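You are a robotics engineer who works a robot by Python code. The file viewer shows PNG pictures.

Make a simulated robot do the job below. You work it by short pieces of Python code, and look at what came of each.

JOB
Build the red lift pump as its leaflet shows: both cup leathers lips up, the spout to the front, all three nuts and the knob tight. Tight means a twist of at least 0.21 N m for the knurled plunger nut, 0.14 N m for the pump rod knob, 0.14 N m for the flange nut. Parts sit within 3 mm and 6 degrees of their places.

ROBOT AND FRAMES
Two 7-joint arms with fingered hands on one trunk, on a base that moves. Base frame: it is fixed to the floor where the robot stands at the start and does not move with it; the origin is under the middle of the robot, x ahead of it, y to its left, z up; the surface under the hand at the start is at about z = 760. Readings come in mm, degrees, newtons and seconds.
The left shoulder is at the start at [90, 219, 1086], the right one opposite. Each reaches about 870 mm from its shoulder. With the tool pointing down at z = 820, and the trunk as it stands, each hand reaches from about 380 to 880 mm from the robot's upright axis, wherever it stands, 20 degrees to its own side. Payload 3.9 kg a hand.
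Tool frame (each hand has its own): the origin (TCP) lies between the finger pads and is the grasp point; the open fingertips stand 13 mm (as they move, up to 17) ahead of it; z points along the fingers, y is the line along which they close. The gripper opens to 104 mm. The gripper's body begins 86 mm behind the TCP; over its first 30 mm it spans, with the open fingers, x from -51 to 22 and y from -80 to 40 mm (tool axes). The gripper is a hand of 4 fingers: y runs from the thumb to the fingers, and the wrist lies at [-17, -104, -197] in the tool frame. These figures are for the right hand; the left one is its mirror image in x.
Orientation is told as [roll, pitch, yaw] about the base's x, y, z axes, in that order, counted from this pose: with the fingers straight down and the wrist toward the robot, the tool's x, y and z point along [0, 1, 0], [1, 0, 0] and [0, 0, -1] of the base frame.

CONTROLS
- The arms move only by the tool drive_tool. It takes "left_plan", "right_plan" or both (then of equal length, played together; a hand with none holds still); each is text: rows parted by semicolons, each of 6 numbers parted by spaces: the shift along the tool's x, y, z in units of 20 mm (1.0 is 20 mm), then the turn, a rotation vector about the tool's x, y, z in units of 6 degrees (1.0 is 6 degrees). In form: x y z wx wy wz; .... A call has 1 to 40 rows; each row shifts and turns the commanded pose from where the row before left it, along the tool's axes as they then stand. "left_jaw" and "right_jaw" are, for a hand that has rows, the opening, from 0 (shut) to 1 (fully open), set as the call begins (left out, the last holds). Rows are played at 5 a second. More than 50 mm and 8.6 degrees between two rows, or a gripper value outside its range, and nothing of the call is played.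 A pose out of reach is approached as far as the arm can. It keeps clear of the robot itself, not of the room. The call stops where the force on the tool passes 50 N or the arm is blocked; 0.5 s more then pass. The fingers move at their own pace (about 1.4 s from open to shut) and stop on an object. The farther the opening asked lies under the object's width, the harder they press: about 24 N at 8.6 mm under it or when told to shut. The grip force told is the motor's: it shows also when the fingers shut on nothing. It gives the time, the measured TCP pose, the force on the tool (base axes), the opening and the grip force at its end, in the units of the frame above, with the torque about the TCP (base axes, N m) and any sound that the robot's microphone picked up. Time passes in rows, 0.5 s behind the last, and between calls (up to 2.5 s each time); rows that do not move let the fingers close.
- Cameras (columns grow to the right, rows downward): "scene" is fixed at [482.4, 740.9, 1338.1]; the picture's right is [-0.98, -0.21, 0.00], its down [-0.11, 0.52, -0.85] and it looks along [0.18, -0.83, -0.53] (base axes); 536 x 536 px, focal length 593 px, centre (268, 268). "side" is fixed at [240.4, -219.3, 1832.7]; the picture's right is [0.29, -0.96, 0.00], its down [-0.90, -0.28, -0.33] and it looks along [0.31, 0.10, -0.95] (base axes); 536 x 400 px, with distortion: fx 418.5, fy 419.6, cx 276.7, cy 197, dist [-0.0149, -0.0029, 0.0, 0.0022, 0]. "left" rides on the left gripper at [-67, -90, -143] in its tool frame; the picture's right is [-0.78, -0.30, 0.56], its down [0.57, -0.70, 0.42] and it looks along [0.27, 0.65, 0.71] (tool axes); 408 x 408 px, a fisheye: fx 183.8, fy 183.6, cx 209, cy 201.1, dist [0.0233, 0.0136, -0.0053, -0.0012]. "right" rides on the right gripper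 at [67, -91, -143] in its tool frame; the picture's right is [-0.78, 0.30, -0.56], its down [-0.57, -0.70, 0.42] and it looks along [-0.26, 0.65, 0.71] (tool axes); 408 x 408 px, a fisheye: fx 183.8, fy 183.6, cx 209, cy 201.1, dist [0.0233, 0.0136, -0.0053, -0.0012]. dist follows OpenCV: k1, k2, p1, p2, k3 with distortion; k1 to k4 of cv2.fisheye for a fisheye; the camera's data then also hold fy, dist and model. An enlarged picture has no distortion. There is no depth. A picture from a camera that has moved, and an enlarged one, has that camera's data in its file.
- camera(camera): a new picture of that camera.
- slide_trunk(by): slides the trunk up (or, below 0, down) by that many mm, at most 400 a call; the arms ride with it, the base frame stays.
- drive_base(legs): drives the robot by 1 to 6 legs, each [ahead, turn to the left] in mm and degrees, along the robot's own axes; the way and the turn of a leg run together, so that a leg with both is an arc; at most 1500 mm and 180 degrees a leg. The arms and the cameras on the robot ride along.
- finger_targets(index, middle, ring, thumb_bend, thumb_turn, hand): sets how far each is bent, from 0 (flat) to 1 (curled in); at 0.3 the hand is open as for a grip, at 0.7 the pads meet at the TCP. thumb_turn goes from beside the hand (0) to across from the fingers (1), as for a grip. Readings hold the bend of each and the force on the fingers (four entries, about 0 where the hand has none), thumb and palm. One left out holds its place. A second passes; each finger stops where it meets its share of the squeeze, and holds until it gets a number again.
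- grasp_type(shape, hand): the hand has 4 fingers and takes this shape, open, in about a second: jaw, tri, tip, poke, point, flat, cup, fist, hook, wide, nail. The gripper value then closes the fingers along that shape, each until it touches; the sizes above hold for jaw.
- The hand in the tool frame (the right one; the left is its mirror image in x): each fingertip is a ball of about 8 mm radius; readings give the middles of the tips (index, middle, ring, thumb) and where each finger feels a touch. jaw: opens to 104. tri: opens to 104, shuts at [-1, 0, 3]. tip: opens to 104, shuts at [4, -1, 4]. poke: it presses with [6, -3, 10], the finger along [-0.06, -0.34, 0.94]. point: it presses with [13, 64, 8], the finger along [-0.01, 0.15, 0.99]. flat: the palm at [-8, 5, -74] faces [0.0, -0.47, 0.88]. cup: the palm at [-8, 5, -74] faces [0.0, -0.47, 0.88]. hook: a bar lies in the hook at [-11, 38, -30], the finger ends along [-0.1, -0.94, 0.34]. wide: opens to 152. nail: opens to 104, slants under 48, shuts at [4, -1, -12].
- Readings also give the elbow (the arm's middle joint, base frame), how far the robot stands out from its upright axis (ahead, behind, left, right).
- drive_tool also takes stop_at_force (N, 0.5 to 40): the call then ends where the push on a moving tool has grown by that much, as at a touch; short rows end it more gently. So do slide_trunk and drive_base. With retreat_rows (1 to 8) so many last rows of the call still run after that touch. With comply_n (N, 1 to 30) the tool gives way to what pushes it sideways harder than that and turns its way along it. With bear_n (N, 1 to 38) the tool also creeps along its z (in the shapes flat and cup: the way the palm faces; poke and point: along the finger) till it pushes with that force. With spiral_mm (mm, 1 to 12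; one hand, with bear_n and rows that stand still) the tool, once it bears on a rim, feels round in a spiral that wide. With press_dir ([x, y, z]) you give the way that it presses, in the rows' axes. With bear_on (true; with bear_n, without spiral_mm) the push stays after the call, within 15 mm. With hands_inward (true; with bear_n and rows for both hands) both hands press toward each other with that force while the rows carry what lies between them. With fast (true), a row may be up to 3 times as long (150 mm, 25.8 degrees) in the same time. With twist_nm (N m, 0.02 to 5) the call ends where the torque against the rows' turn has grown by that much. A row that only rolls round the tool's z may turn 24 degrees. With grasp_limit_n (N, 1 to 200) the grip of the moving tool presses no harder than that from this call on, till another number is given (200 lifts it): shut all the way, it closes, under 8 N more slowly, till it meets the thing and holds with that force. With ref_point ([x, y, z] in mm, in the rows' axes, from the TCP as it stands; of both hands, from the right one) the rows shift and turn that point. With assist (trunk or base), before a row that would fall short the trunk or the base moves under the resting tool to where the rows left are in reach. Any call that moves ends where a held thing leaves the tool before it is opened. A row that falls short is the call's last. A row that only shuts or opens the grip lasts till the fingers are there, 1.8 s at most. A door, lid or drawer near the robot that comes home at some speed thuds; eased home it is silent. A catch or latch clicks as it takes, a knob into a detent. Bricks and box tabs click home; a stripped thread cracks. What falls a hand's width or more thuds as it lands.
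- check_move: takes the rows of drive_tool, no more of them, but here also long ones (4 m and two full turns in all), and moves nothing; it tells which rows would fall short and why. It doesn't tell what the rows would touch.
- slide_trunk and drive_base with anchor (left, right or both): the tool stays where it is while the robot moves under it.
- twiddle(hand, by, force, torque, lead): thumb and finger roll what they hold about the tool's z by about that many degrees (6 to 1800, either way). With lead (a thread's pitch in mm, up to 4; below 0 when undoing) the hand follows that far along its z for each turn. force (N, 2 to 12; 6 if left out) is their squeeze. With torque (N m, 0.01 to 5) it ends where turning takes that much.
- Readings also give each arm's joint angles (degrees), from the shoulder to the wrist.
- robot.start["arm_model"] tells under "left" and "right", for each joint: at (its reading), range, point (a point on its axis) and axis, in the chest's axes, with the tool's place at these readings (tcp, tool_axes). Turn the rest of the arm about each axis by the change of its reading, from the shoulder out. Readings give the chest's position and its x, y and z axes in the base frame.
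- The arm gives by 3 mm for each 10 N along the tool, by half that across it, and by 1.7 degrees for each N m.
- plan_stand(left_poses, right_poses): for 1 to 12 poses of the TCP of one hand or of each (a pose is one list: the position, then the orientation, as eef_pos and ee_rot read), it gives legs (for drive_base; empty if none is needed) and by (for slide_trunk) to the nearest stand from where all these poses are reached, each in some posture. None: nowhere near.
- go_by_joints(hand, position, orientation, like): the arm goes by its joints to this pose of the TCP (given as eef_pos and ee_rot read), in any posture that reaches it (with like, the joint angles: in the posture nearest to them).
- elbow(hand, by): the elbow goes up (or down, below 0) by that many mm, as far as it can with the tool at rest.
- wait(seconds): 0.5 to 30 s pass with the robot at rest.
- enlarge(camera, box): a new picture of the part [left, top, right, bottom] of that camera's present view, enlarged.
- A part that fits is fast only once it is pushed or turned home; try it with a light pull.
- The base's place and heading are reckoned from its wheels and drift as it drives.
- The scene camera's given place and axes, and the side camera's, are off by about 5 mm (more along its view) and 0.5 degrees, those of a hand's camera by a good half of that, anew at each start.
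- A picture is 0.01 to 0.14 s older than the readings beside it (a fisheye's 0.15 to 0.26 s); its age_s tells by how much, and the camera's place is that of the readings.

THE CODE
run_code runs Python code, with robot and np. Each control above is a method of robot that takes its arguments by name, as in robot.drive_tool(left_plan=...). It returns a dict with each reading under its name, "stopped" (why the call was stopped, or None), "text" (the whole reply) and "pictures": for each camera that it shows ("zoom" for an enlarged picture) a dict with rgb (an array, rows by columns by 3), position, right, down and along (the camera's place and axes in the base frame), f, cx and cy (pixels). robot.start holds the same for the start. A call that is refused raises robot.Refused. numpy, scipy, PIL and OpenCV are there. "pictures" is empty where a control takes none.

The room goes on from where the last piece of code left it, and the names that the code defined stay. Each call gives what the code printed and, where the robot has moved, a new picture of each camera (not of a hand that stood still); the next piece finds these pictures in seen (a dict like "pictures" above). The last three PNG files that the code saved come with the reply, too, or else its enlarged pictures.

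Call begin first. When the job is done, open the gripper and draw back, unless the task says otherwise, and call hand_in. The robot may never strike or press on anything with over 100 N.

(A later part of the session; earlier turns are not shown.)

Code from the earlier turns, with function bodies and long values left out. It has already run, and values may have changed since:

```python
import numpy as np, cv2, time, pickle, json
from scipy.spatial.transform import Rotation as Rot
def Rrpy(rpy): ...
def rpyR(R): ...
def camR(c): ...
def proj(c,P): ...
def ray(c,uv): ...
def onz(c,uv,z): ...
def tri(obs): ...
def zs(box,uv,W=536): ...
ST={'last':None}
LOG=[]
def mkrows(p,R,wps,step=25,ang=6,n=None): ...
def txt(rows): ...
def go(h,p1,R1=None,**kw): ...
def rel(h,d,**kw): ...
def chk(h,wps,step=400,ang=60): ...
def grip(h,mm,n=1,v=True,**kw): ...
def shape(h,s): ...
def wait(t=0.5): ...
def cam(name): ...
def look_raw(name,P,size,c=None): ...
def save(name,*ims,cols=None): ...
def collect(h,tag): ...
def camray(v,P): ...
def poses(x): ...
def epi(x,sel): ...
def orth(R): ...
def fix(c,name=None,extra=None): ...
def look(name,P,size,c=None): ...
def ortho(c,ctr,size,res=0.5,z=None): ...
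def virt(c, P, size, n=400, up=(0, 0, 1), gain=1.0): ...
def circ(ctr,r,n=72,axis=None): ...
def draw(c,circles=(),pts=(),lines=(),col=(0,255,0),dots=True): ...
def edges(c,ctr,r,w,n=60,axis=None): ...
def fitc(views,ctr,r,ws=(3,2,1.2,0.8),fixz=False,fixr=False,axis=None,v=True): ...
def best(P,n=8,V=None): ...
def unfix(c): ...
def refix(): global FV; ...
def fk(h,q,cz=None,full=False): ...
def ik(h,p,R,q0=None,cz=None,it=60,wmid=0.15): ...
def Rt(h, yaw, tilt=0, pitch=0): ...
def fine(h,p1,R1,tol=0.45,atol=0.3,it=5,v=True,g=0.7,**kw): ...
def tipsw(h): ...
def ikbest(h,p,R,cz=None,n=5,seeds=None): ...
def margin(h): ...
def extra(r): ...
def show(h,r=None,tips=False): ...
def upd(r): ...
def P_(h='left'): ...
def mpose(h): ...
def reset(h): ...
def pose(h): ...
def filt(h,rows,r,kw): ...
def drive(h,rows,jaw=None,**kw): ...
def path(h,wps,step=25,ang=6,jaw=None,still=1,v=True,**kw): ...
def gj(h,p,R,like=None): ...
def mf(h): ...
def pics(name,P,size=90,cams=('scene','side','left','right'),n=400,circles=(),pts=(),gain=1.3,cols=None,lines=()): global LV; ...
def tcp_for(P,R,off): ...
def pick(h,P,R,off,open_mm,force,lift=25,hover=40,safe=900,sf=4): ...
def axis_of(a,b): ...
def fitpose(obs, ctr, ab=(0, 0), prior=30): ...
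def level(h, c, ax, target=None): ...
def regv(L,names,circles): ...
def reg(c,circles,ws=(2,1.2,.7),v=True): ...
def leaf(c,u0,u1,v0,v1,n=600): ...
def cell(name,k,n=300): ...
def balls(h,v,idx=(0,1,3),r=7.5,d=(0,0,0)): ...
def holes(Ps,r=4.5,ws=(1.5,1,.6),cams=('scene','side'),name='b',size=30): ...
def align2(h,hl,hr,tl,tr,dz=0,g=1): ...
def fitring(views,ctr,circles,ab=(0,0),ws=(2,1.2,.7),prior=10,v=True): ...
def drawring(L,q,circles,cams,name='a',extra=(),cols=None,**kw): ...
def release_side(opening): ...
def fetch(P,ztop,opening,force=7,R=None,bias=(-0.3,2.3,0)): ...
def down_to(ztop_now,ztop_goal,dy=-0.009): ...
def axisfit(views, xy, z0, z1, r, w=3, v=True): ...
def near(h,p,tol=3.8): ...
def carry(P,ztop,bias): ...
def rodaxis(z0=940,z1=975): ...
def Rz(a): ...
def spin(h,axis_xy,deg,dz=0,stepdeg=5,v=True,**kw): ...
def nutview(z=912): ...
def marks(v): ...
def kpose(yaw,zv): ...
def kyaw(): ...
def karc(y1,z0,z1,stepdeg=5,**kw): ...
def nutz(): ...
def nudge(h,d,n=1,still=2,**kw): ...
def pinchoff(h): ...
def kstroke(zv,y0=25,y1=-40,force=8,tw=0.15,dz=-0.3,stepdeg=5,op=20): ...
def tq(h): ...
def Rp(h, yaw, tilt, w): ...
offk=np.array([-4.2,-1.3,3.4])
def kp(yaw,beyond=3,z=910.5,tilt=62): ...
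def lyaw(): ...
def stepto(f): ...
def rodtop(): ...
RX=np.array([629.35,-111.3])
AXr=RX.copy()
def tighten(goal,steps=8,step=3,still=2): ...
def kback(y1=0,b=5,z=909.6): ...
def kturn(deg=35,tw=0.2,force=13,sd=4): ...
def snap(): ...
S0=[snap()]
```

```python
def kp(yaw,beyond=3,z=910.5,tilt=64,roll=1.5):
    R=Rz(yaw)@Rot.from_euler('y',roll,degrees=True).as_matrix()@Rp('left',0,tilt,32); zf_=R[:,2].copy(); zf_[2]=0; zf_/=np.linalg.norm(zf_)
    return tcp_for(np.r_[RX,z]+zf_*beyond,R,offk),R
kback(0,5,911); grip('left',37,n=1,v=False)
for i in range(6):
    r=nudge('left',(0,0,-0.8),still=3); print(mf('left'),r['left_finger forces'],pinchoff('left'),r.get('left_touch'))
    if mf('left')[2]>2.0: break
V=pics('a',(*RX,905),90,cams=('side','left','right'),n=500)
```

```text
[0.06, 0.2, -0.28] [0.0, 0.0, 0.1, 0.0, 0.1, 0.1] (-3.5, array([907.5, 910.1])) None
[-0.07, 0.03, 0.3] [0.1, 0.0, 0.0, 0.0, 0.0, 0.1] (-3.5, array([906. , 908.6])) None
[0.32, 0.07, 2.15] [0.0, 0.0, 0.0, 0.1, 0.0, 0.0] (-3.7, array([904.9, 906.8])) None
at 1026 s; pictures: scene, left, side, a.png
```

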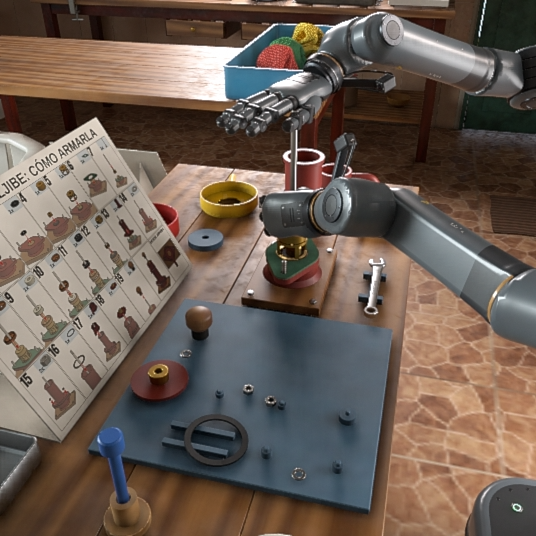

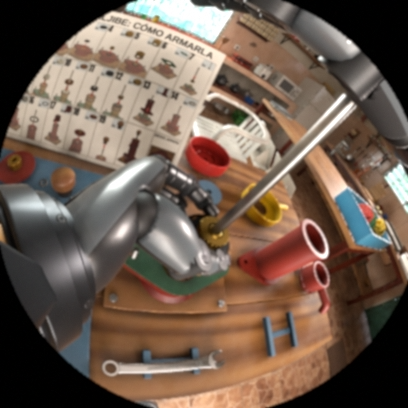

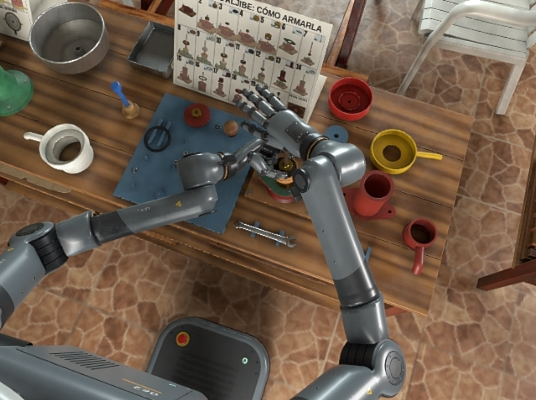

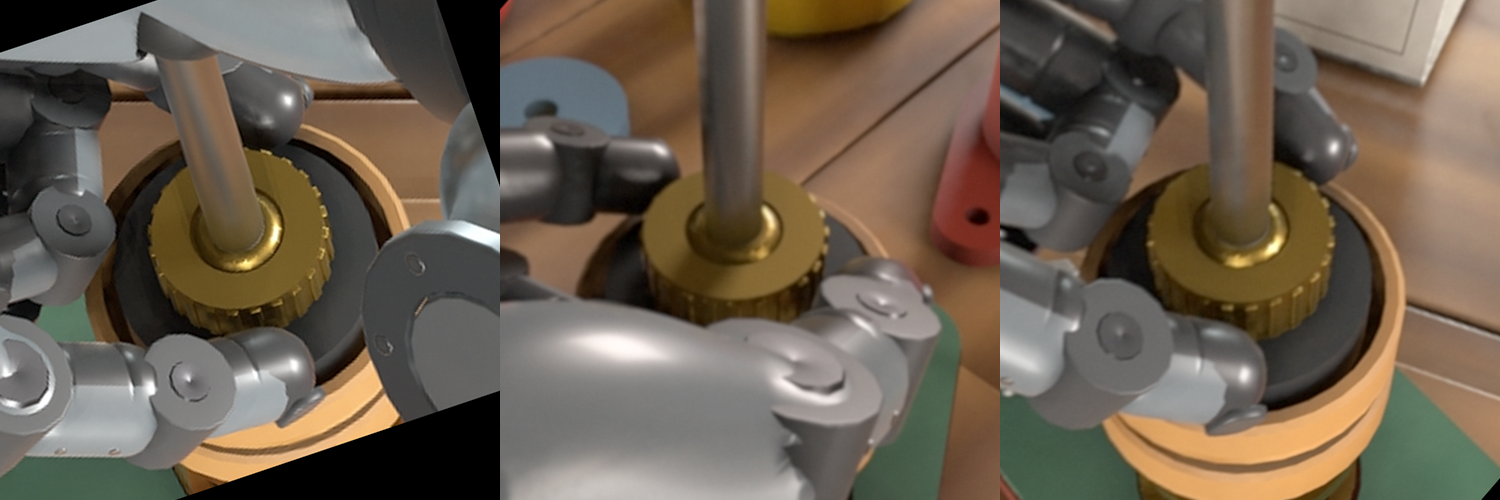

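```python
nudge('left',(0,-1.5,0.2),still=1)
r=grip('left',14,n=3,grasp_limit_n=15); print(r.get('left_touch'),mf('left'),pinchoff('left'),tq('left'))
tighten(0.31,9,3,still=2)
V=pics('a',(*RX,905),90,cams=('side','left','right'),n=500)
```

```text
l t=1027.4 p=[630.3, -111.4, 904.3] rpy=[-62.7, 10.5, 6.6] F=[0.0, 1.8, 4.5] T=[0.01, -0.03, 0.0] w=21.8 g=0.0 ff=[0.0, 0.0, 0.0, 0.0, 0.0, 0.1] j2:46
   tips=[[-7.9, 19.0, 4.9], [11.3, -3.3, -46.3], [29.6, -6.8, -53.9], [0.2, -23.9, 3.7]] bend=[0.6, 0.93, 0.95, 0.61, 1.0]
None [-0.17, 0.87, 3.48] (-5.5, array([904.5, 905.7])) 0.001
yaw=-2 T=0.01 F=[0.03, 0.51, 4.22] wL=20.9 g=15.2 [0.0, 0.0, 0.1, 0.0, 0.0, 0.0] (-5.7, array([904.5, 906.6])) FR=[0.5, -0.3, 20.8] TR=0.04 j2:48
at 1029 s; pictures: scene, left, side, a.png
```

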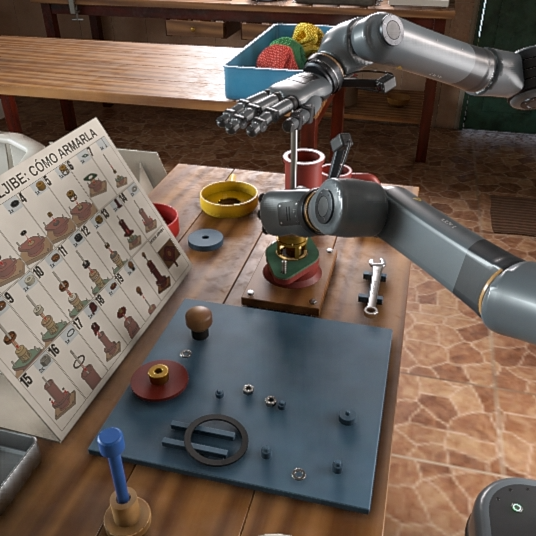

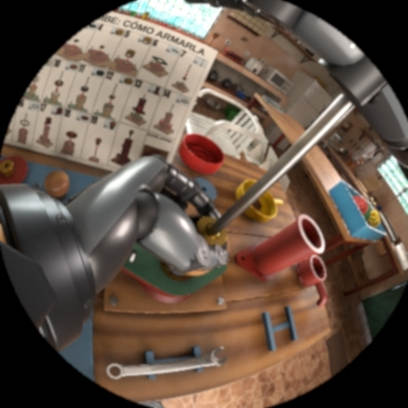

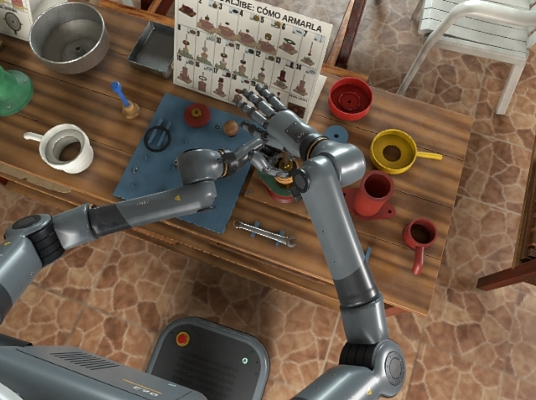

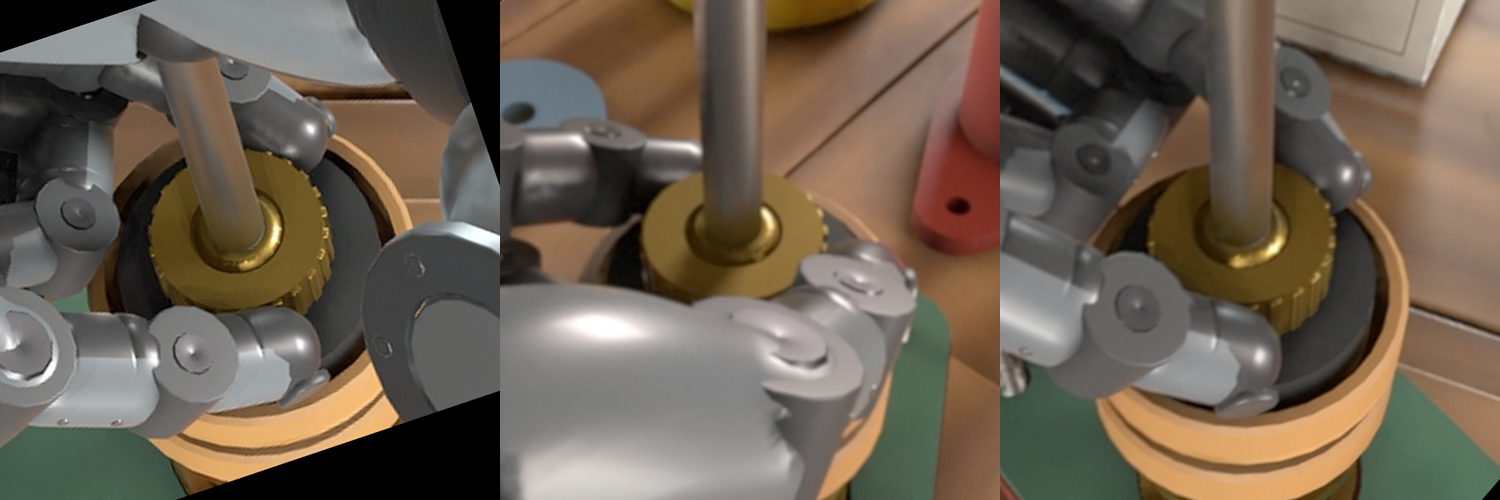

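```python
r=wait(0.5); print(r['left_finger forces'],r.get('left_touch'),r['left_finger_force'],mf('left'))
grip('left',36,n=2); print(mf('left'))
nudge('left',(0,0.5,1.5),still=3); print(mf('left'),pinchoff('left'))
r=grip('left',14,n=5,grasp_limit_n=15); print(r.get('left_touch'),mf('left'),pinchoff('left'),tq('left'))
V=pics('a',(*RX,905),90,cams=('side','left','right'),n=500)
```

```text
[0.0, 0.0, 0.1, 0.0, 0.0, 0.0] None 14.6 [-0.12, -0.13, 5.03]
  >> stops so far: 1, the hardest at 73 N | stopped in row 1 (right hand): the force on the tool passed its limit at 73 N (the readings are from after the stop); the commanded pose is now the measured one
l t=1030.9 p=[631.0, -119.2, 910.0] rpy=[-62.8, 10.1, 3.4] F=[-0.6, -0.6, -1.2] T=[-0.03, -0.01, -0.02] w=23.0 g=0.1 ff=[0.1, 0.0, 0.1, 0.0, 0.1, 0.0] j2:48 STOP=stopped in row 1 (right hand): the force on the tool passed its limit at 73 N (the readings are from after the stop); the commanded pose is now the measured one
   tips=[[-8.6, 17.4, 3.8], [10.4, -3.2, -55.3], [30.1, -5.2, -62.7], [0.4, -20.1, 2.1]] bend=[0.63, 0.99, 1.0, 0.6, 1.0]
[-1.05, -6.89, 7.42]
  >> stops so far: 1, the hardest at 73 N
[0.05, 0.15, -0.1] (-12.4, array([914.3, 915.9]))
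  >> stops so far: 1, the hardest at 73 N
l t=1034.9 p=[625.9, -119.6, 915.3] rpy=[-62.8, 10.1, 3.3] F=[-1.1, -0.1, 3.2] T=[-0.02, -0.01, 0.0] w=11.2 g=1.1 ff=[1.4, 0.0, 0.0, 0.0, 1.0, 0.0] j2:48
   tips=[[-8.1, 9.0, 3.0], [11.3, -3.6, -52.0], [30.1, -5.6, -59.4], [-0.4, -14.8, 2.7]] bend=[0.7, 0.97, 0.99, 0.65, 1.0]
[[-0.8, 9.3, 3.0], None, None, [4.3, -9.3, 0.8]] [-1.36, -0.58, 1.04] (-13.4, array([919.5, 917. ])) -0.009
at 1035 s; hardest force stop 73 N; pictures: scene, left, side, a.png
```

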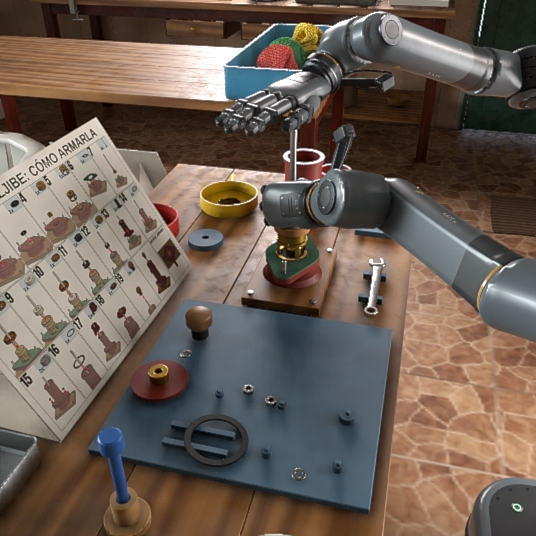

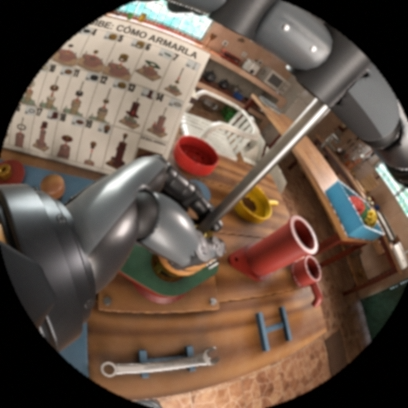

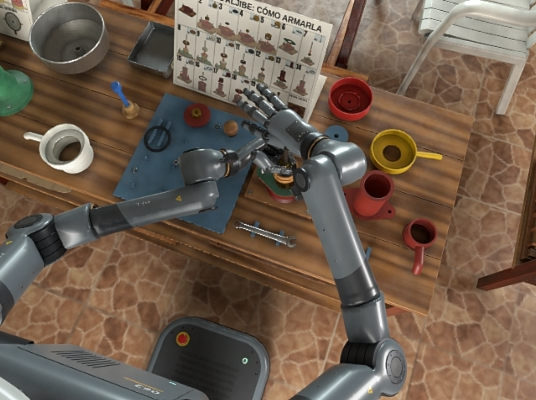

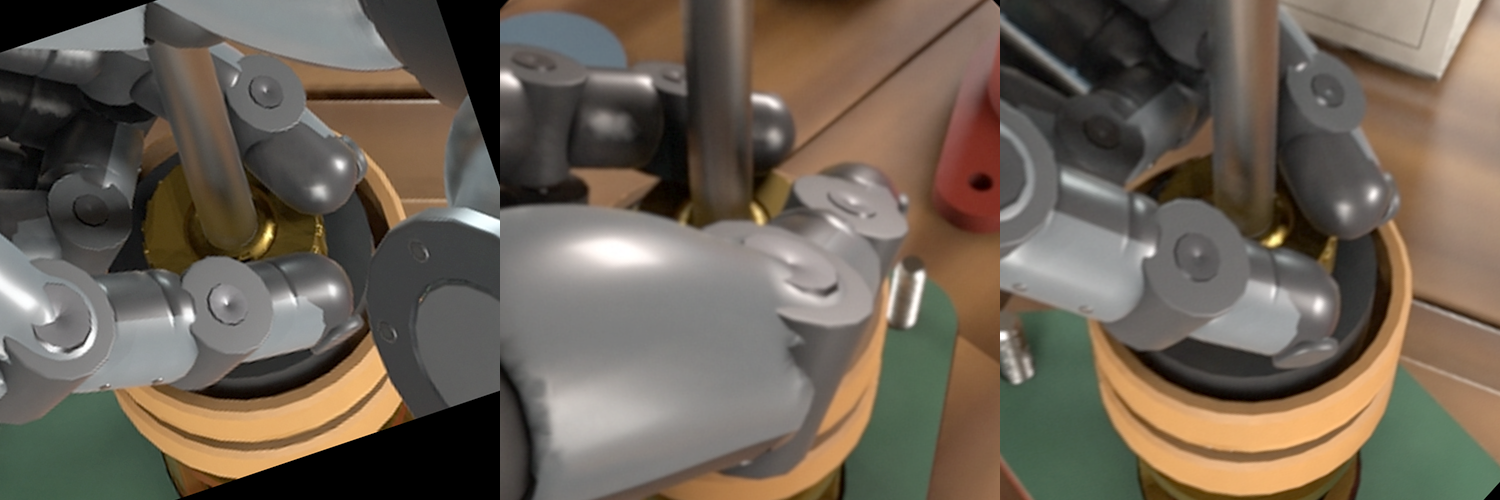

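```python
print(ST['last']['text'])
show('right',tips=True); print(rodtop())
print(type(LOG),len(LOG)); 
try:
    for e in LOG[-6:]: print(str(e)[:1500]); print('--')
except Exception as e: print(e)
V=pics('a',(*RX,860),120,cams=('scene','side','right'),n=450); V=pics('b',(*RX,1075),120,cams=('scene','left','right'),n=400)
```

```text
clock: 1034.9
left_eef_pos: [625.9, -119.6, 915.3]
left_ee_rot: [-62.8, 10.1, 3.3]
left_contact_force: [-1.1, -0.1, 3.2]
left_mean force: [-1.36, -0.58, 1.04]
left_torque: [-0.02, -0.01, 0.0]
left_gripper_width: 11.2
left_finger_force: 1.1
left_shape: tip
left_bend: [0.7, 0.97, 0.99, 0.65, 1.0]
left_finger forces: [1.4, 0.0, 0.0, 0.0, 1.0, 0.0]
left_fingertips: [[-8.1, 9.0, 3.0], [11.3, -3.6, -52.0], [30.1, -5.6, -59.4], [-0.4, -14.8, 2.7]]
left_touch: [[-0.8, 9.3, 3.0], -, -, [4.3, -9.3, 0.8]]
left_joint angles: [38.0, 25.1, -56.0, 87.0, 30.7, -26.5, 98.0]
left_elbow: [274.6, 300.6, 1024.7]
right_eef_pos: [645.3, -67.8, 1001.9]
right_ee_rot: [-1.2, -27.3, 60.3]
right_contact_force: [0.7, 1.1, 2.0]
right_mean force: [0.7, 0.54, 2.7]
right_torque: [-0.12, 0.11, 0.04]
right_gripper_width: 95.9
right_finger_force: 0.1
right_shape: flat
right_bend: [0.0, 0.0, 0.0, 0.7, 0.0]
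right_finger forces: [0.1, 0.0, 0.0, 0.0, 0.1, 2.4]
right_fingertips: [[17.0, 95.1, -23.8], [-10.7, 105.1, -18.9], [-39.7, 97.6, -22.9], [41.4, 55.9, -46.6]]
right_joint angles: [34.1, 40.6, -26.2, 100.5, 78.2, -49.2, -26.9]
right_elbow: [254.5, -381.6, 1057.6]
left joints allow a turn about the tool's z of: [80.0, -50.0]
trunk travel left (down, up): [-676.0, 264.0]
robot x, y, heading: [-0.8, -0.2, -0.2]
stands out: [728.0, 235.0, 376.0, 462.0]
chest position: [0.1, -0.4, 1223.6]
chest axes: [[1.0, -0.0017, 0.0006], [0.0017, 1.0, 0.0], [-0.0006, 0.0, 1.0]]
stops so far: 1, the hardest at 73 N
r t=1034.9 p=[645.3, -67.8, 1001.9] rpy=[-1.2, -27.3, 60.3] F=[0.7, 1.1, 2.0] T=[-0.12, 0.11, 0.04] w=95.9 g=0.1 ff=[0.1, 0.0, 0.0, 0.0, 0.1, 2.4] j4:44
   tips=[[17.0, 95.1, -23.8], [-10.7, 105.1, -18.9], [-39.7, 97.6, -22.9], [41.4, 55.9, -46.6]] bend=[0.0, 0.0, 0.0, 0.7, 0.0]
[ 629.73 -110.24]
<class 'list'> 0
at 1035 s; pictures: a.png, b.png
```

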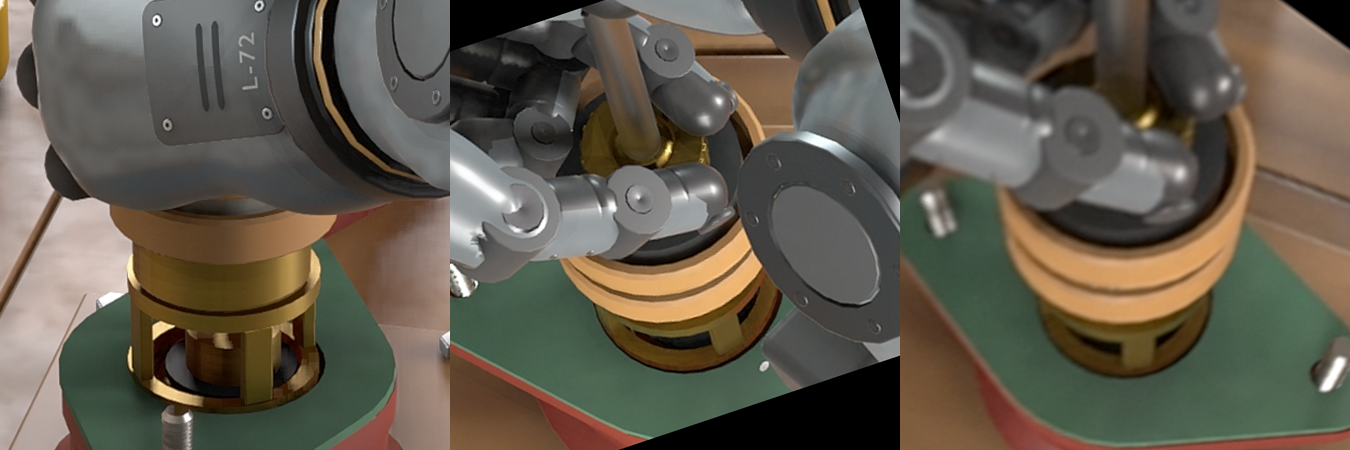

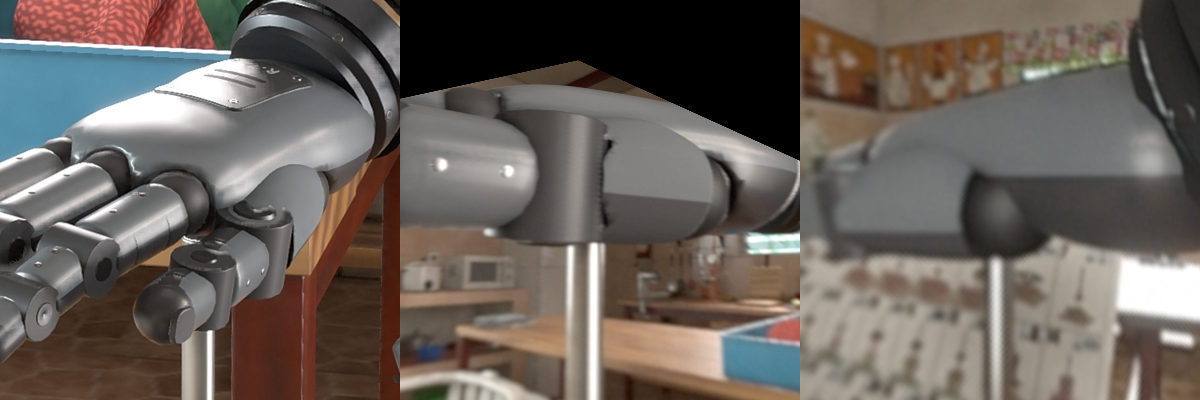

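```python
reset('left'); reset('right')
grip('left',46,n=3)
p,R=pose('left'); zl=R[:,2].copy(); zl[2]=0; zl/=np.linalg.norm(zl)
path('left',[(p-zl*20+[0,0,4],R),(p-zl*70+[0,0,12],R)],step=8,stop_at_force=3)
path('left',[(p-zl*160+[0,0,30],R),((560,230,930),R)],step=25)
show('right'); print(rodaxis(925,950),rodtop(),nutz()[0])
V=pics('a',(*RX,885),110,cams=('scene','side','right'),n=500)
```

```text
>> stops so far: 1, the hardest at 73 N
l t=1036.5 p=[627.2, -118.4, 913.6] rpy=[-62.8, 10.2, 3.4] F=[0.0, -0.3, 0.4] T=[0.02, -0.02, 0.02] w=44.0 g=0.0 ff=[0.0, 0.2, 0.1, 0.0, 0.0, 0.1] j2:48
   tips=[[-8.5, 30.4, 4.4], [10.7, -3.9, -45.6], [30.0, -6.8, -54.3], [0.2, -30.9, 3.1]] bend=[0.53, 0.93, 0.95, 0.54, 1.0]
  >> stops so far: 1, the hardest at 73 N
l t=1039.8 p=[630.8, -49.6, 924.3] rpy=[-62.9, 10.0, 3.4] F=[-0.3, 0.2, -0.4] T=[0.04, -0.01, 0.01] w=44.0 g=0.1 ff=[0.0, 0.0, 0.0, 0.0, 0.0, 0.0] j4:49
  >> stops so far: 1, the hardest at 73 N
l t=1043.0 p=[561.0, 230.7, 928.0] rpy=[-62.8, 10.1, 3.4] F=[-0.8, -0.4, 0.0] T=[-0.01, 0.03, -0.01] w=44.0 g=0.0 ff=[0.0, 0.0, 0.0, 0.0, 0.0, 0.0] j5:38
r t=1043.0 p=[645.7, -67.9, 1001.9] rpy=[-1.2, -27.3, 60.2] F=[-0.2, 0.0, 2.8] T=[-0.15, 0.0, 0.0] w=95.9 g=0.0 ff=[0.0, 0.1, 0.0, 0.0, 0.0, 3.1] j4:43
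axis [ 629.68 -109.34] [-0.65 -1.8 ]
[ 629.68 -109.34] [ 629.81 -110.43] 900.8
at 1043 s; pictures: scene, left, side, a.png
```

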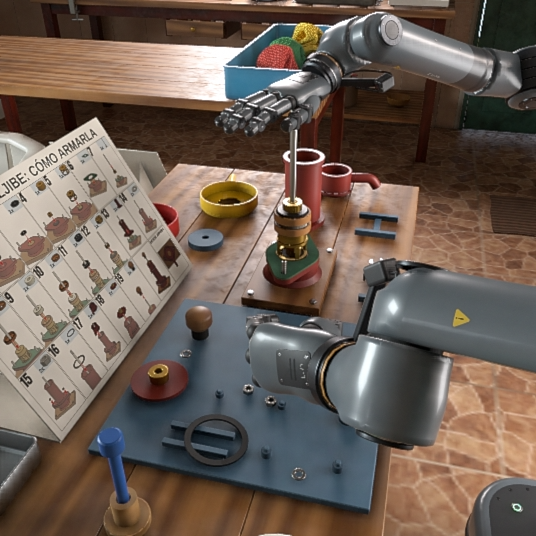

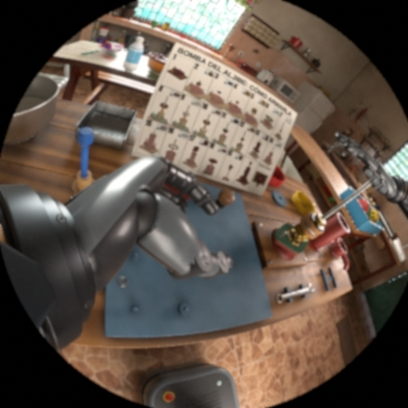

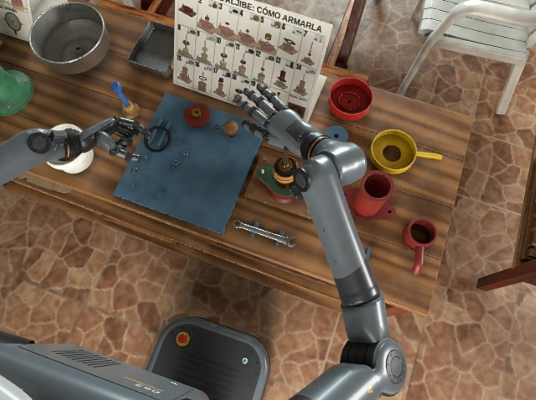

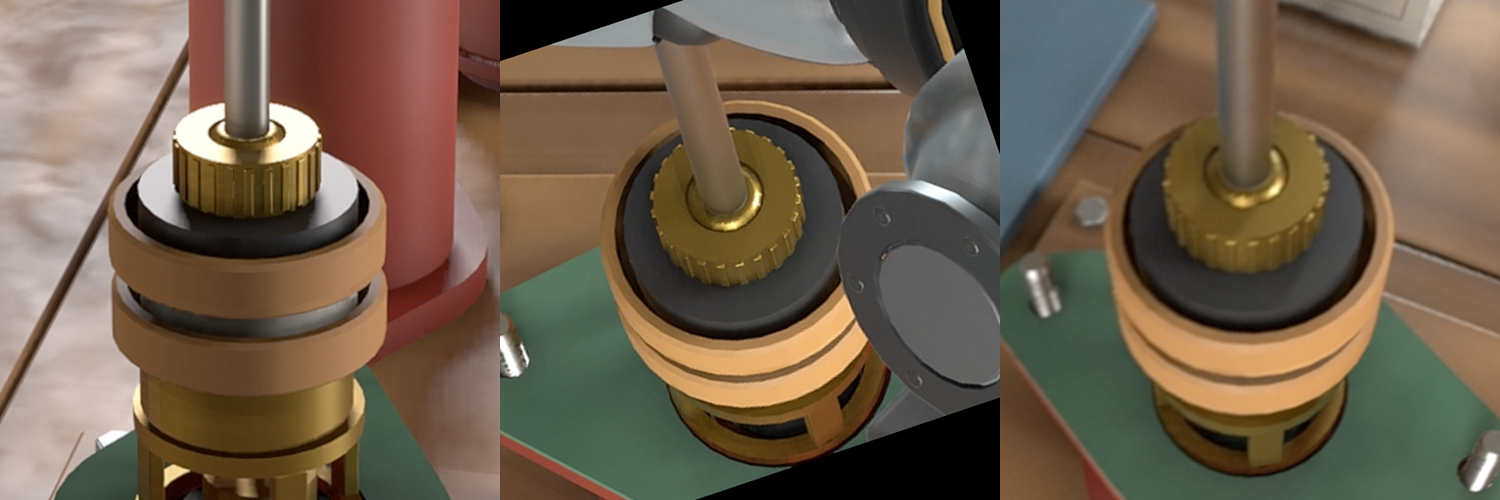

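```python
RX=np.array([629.65,-109.2]); z,vv=nutz(); print(z)
s=look('scene',(*RX,905),70); d=look('side',(*RX,905),80); c=look('right',(*RX,905),80)
for r_,z_ in ((15.7,914),(25.5,901.8),(29.5,898)):
    fitc([s,d],(*RX,z_),r_,ws=(1.2,.8,.5))
save('a',draw(virt(s,(*RX,905),65,700,gain=1.4),[((*RX,914),16),((*RX,901.8),16),((*RX,901.8),26),((*RX,898),30)]),virt(c,(*RX,905),70,700,gain=1.5))
```

```text
902.05
fit [ 629.71 -109.34  914.24   16.2 ] n 85 med 0.17
fit [ 630.12 -109.75  900.83   25.47] n 60 med 0.18
fit [ 630.21 -109.81  897.67   29.68] n 62 med 0.11
at 1043 s; pictures: a.png
```

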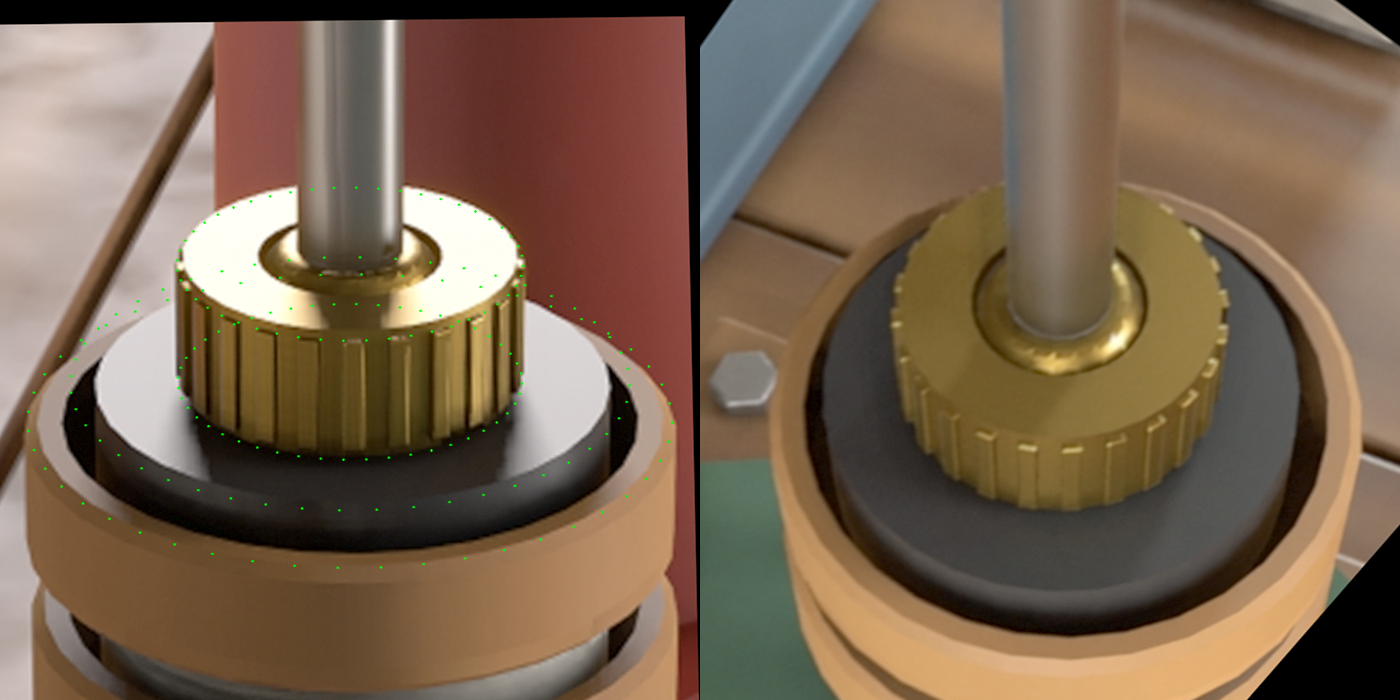

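```python
_extra=extra
def extra(r):
    return [e for e in _extra(r) if not e.startswith('stops so far: 1,')]
nudge('right',(0,0,10),n=3,still=2); show('right')
RX=rodaxis(925,950); print(rodtop())
def ft(h,i=None,t=None,m=None,rg=None,tt=None):
    kw={k:v for k,v in dict(index=i,thumb_bend=t,middle=m,ring=rg,thumb_turn=tt).items() if v is not None}
    r=upd(robot.finger_targets(hand=h,**kw)); return r
ft('left',0.55,0.55,1,1,1); show('left',tips=True)
ft('left',0.62,0.62); show('left',tips=True)
ft('left',0.54,0.54); show('left',tips=True)
```

```text
r t=1044.4 p=[646.3, -69.1, 1010.8] rpy=[-1.2, -27.6, 60.1] F=[0.1, 0.7, -0.3] T=[-0.01, 0.03, -0.02] w=95.9 g=0.2 ff=[0.0, 0.0, 0.0, 0.0, 0.0, 0.0] j4:43
axis [ 629.72 -109.29] [-0.05  0.1 ]
[ 629.77 -110.23]
l t=1045.4 p=[561.2, 230.7, 927.8] rpy=[-62.8, 10.1, 3.4] F=[-0.3, 0.6, -0.4] T=[-0.01, 0.02, 0.0] w=41.1 g=0.0 ff=[0.1, 0.1, 0.0, 0.1, 0.0, 0.0] j5:38
   tips=[[-9.1, 27.2, 4.6], [10.8, -6.3, -56.0], [28.9, -9.0, -60.7], [0.0, -28.5, 3.4]] bend=[0.55, 1.0, 1.0, 0.55, 1.0]
l t=1046.3 p=[561.2, 230.7, 927.8] rpy=[-62.8, 10.1, 3.4] F=[0.4, -0.7, 0.3] T=[-0.01, 0.01, 0.02] w=23.5 g=0.0 ff=[0.0, 0.1, 0.1, 0.1, 0.0, 0.0] j5:38
   tips=[[-8.0, 17.8, 3.9], [12.1, -7.1, -55.6], [28.9, -9.0, -60.7], [-0.2, -20.7, 2.9]] bend=[0.62, 1.0, 1.0, 0.62, 1.0]
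l t=1047.4 p=[561.2, 230.7, 927.8] rpy=[-62.8, 10.1, 3.4] F=[-0.6, 0.6, 0.0] T=[0.01, 0.02, 0.02] w=43.3 g=0.1 ff=[0.0, 0.1, 0.1, 0.0, 0.0, 0.0] j5:38
   tips=[[-9.0, 28.5, 4.0], [12.1, -7.1, -55.6], [28.9, -9.0, -60.7], [-0.4, -29.2, 2.6]] bend=[0.54, 1.0, 1.0, 0.54, 1.0]
at 1047 s; pictures: scene, right, side, 2170_zoom.png, 2172_zoom.png, 2174_zoom.png
```

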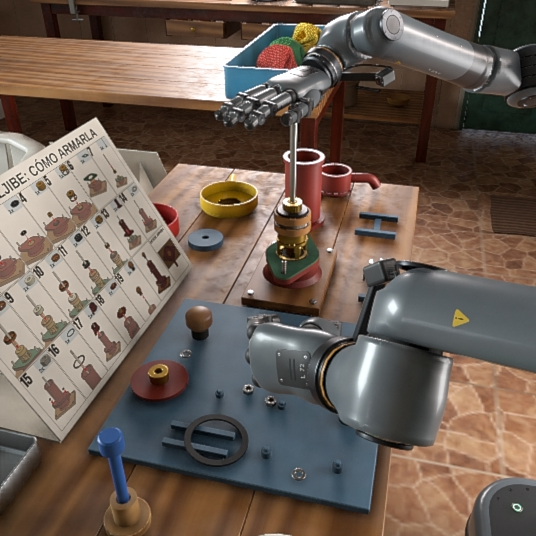

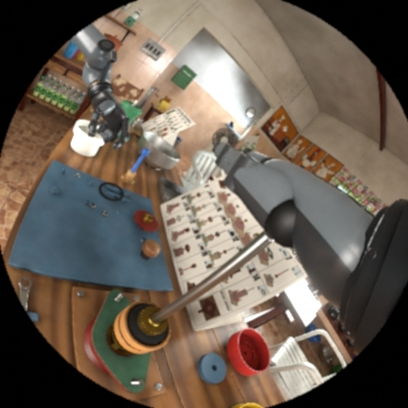

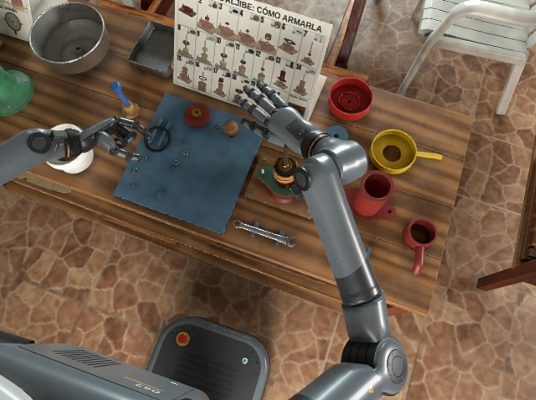

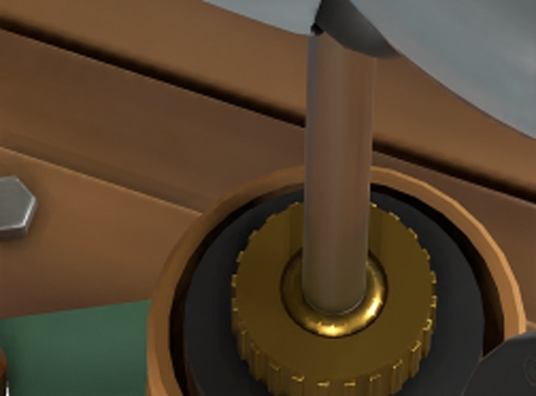

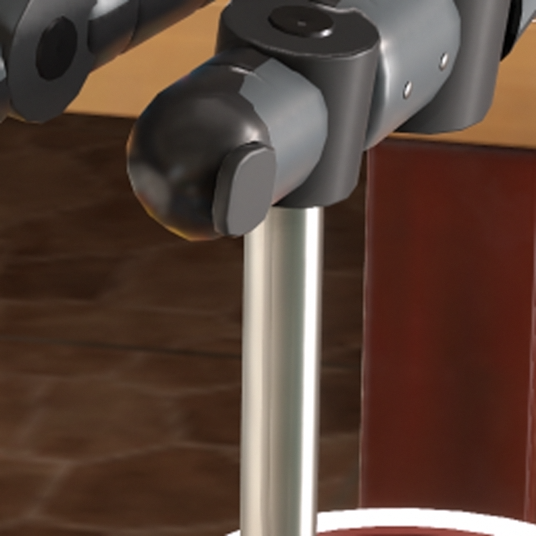

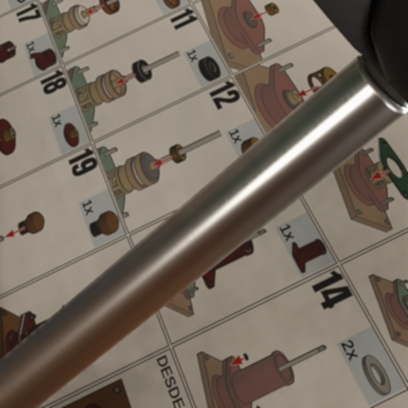

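```python
def palm(goal,maxs=16):
    for i in range(maxs):
        f=mf('right')[2] if i else 0
        if f>goal-1: break
        d=min(3.0,max(0.8,(goal-f)/1.6))
        r=nudge('right',(0,0,-d),n=2,still=2)
        if r['stopped']: break
    print('palm',mf('right'),r['right_finger forces'][5],rodtop())
nudge('right',(0,0.6,0),still=1)
palm(23)
RX=rodaxis(925,950); AXr=RX.copy()
def kp(yaw,beyond=3,z=910.5,tilt=78,roll=0.8):
    R=Rz(yaw)@Rot.from_euler('y',roll,degrees=True).as_matrix()@Rp('left',0,tilt,28); zf_=R[:,2].copy(); zf_[2]=0; zf_/=np.linalg.norm(zf_)
    return tcp_for(np.r_[RX,z]+zf_*beyond,R,offk),R
print(chk('left',[kp(-3,-130,950),kp(-3,-55,920),kp(-3),kp(-18),kp(-33)]))
path('left',[kp(-3,-130,950),kp(-3,-55,918)],step=20,stop_at_force=4)
path('left',[kp(-3,-25,913),kp(-3,0,910.5)],step=5,stop_at_force=1.5)
show('left',tips=True); show('right'); print(pinchoff('left'),np.linalg.norm(tipsw('left')[[0,3],:2]-RX,axis=1))
V=pics('a',(*RX,905),110,cams=('side','left','right'),n=500)
```

```text
palm [1.68, -0.07, 22.11] 22.2 [ 629.05 -108.95]
axis [ 629.26 -109.  ] [ 0.4 -0.4]
every row is in reach
left fingertips at the last pose, as now bent (base frame): [[652.0, -127.0, 909.0], [651.0, -55.0, 910.0], [650.0, -44.0, 893.0], [603.0, -97.0, 912.0]]
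l t=1068.5 p=[630.3, -48.4, 914.5] rpy=[-77.1, 12.0, 1.5] F=[-0.2, -0.3, -0.4] T=[0.0, 0.01, 0.04] w=43.5 g=0.0 ff=[0.0, 0.0, 0.0, 0.0, 0.0, 0.0] j5:42
l t=1071.4 p=[629.6, -105.0, 907.1] rpy=[-77.2, 12.0, 1.4] F=[0.0, 0.8, 0.1] T=[0.03, -0.01, -0.02] w=43.5 g=0.0 ff=[0.0, 0.0, 0.1, 0.0, 0.0, 0.1] j5:33
l t=1071.4 p=[629.6, -105.0, 907.1] rpy=[-77.2, 12.0, 1.4] F=[0.0, 0.8, 0.1] T=[0.03, -0.01, -0.02] w=43.5 g=0.0 ff=[0.0, 0.0, 0.1, 0.0, 0.0, 0.1] j5:33
   tips=[[-9.0, 28.5, 4.0], [12.1, -7.1, -55.6], [28.9, -9.0, -60.7], [-0.4, -29.2, 2.6]] bend=[0.54, 1.0, 1.0, 0.54, 1.0]
r t=1071.4 p=[645.1, -69.4, 1001.0] rpy=[-2.2, -26.7, 60.6] F=[1.0, 0.6, 21.8] T=[-0.9, 0.36, 0.02] w=95.9 g=0.0 ff=[0.0, 0.1, 0.0, 0.1, 0.0, 22.2] j4:44
(-0.1, array([908.8, 912.9])) [30.09 28.12]
at 1071 s; pictures: scene, right, left, side, a.png
```

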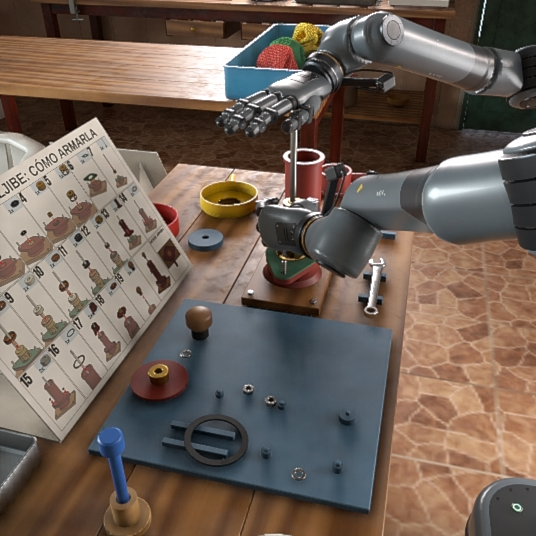

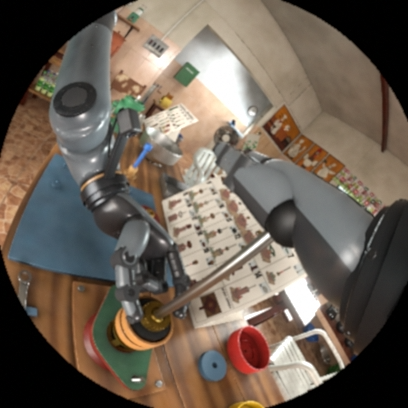

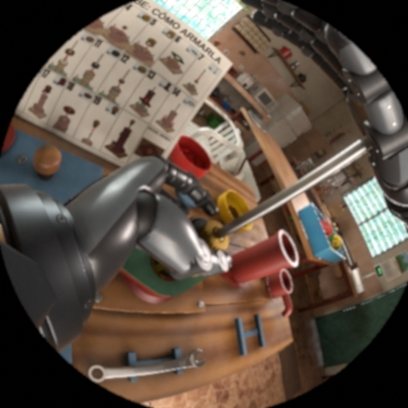

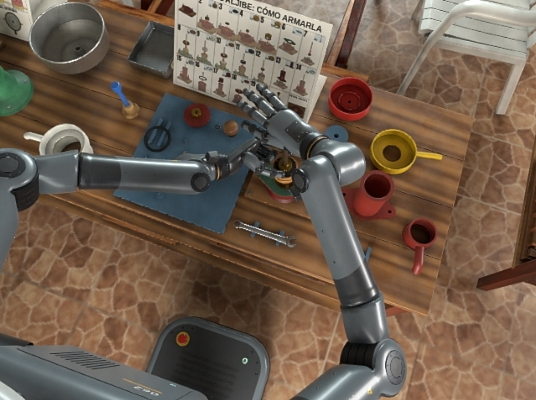

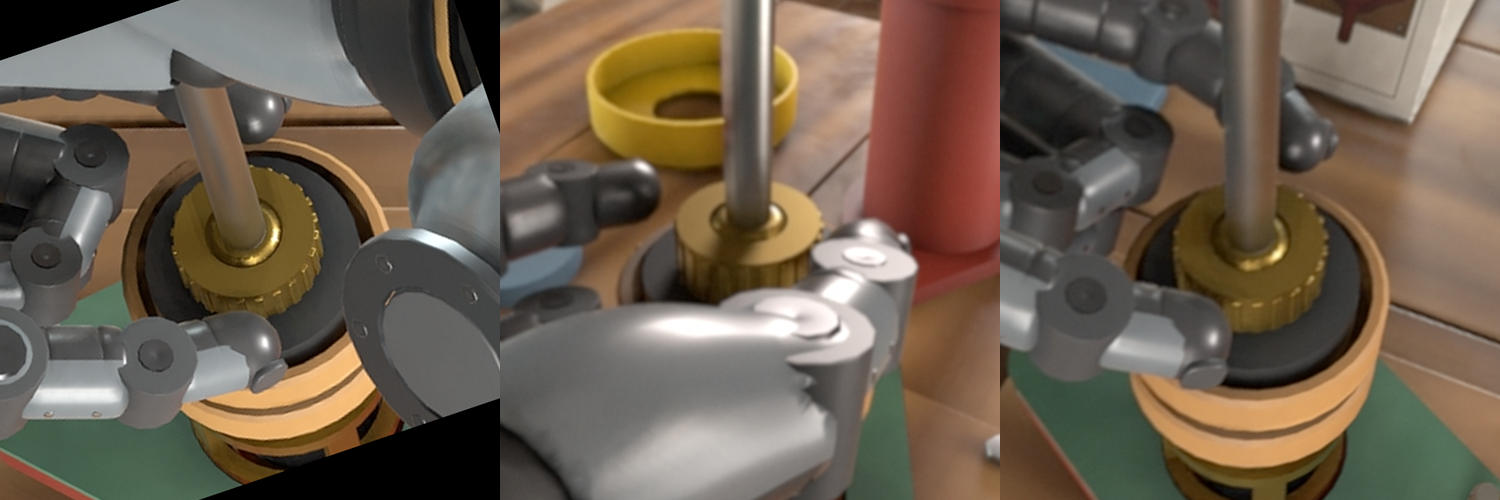

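```python
p,R=kp(-3,5,909.0); go('left',p+[-0.8,0,0],R,step=2,stop_at_force=1.5,grasp_limit_n=15)
print(pinchoff('left'),np.linalg.norm(tipsw('left')[[0,3],:2]-RX,axis=1),ST['last']['left_bend'])
r=ft('left',0.67,0.66); show('left',tips=True); print(r.get('left_touch'),pinchoff('left')); show('right')
V=pics('a',(*RX,905),90,cams=('side','left','right'),n=500)
```

```text
l t=1072.4 p=[629.4, -109.5, 905.1] rpy=[-77.2, 11.9, 1.4] F=[0.3, -0.2, 0.5] T=[0.04, 0.0, 0.0] w=43.5 g=0.6 ff=[0.0, 0.4, 0.0, 0.0, 0.0, 0.0] j5:33
(-4.9, array([907.2, 911.2])) [29.97 29.07] [0.54, 1.0, 1.0, 0.54, 1.0]
l t=1073.7 p=[627.9, -110.7, 906.2] rpy=[-76.9, 11.7, 1.4] F=[-2.5, -1.1, 2.5] T=[0.06, -0.06, -0.01] w=25.9 g=6.4 ff=[4.2, 2.6, 0.0, 0.0, 7.3, 0.0] j5:32
   tips=[[-9.2, 20.4, 6.2], [11.1, -5.0, -56.0], [28.9, -9.0, -60.7], [1.8, -18.9, 5.1]] bend=[0.59, 1.0, 1.0, 0.67, 1.0]
[[-7.0, 14.4, 4.2], [13.3, 19.7, -22.6], None, [1.0, -14.3, 1.1]] (-6.9, array([908.6, 906.4]))
r t=1073.7 p=[644.6, -69.1, 1001.0] rpy=[-2.0, -26.6, 60.7] F=[1.0, -0.6, 21.3] T=[-0.86, 0.42, 0.08] w=95.9 g=0.0 ff=[0.0, 0.0, 0.0, 0.0, 0.0, 21.4] j4:44
at 1074 s; pictures: scene, left, side, a.png
```

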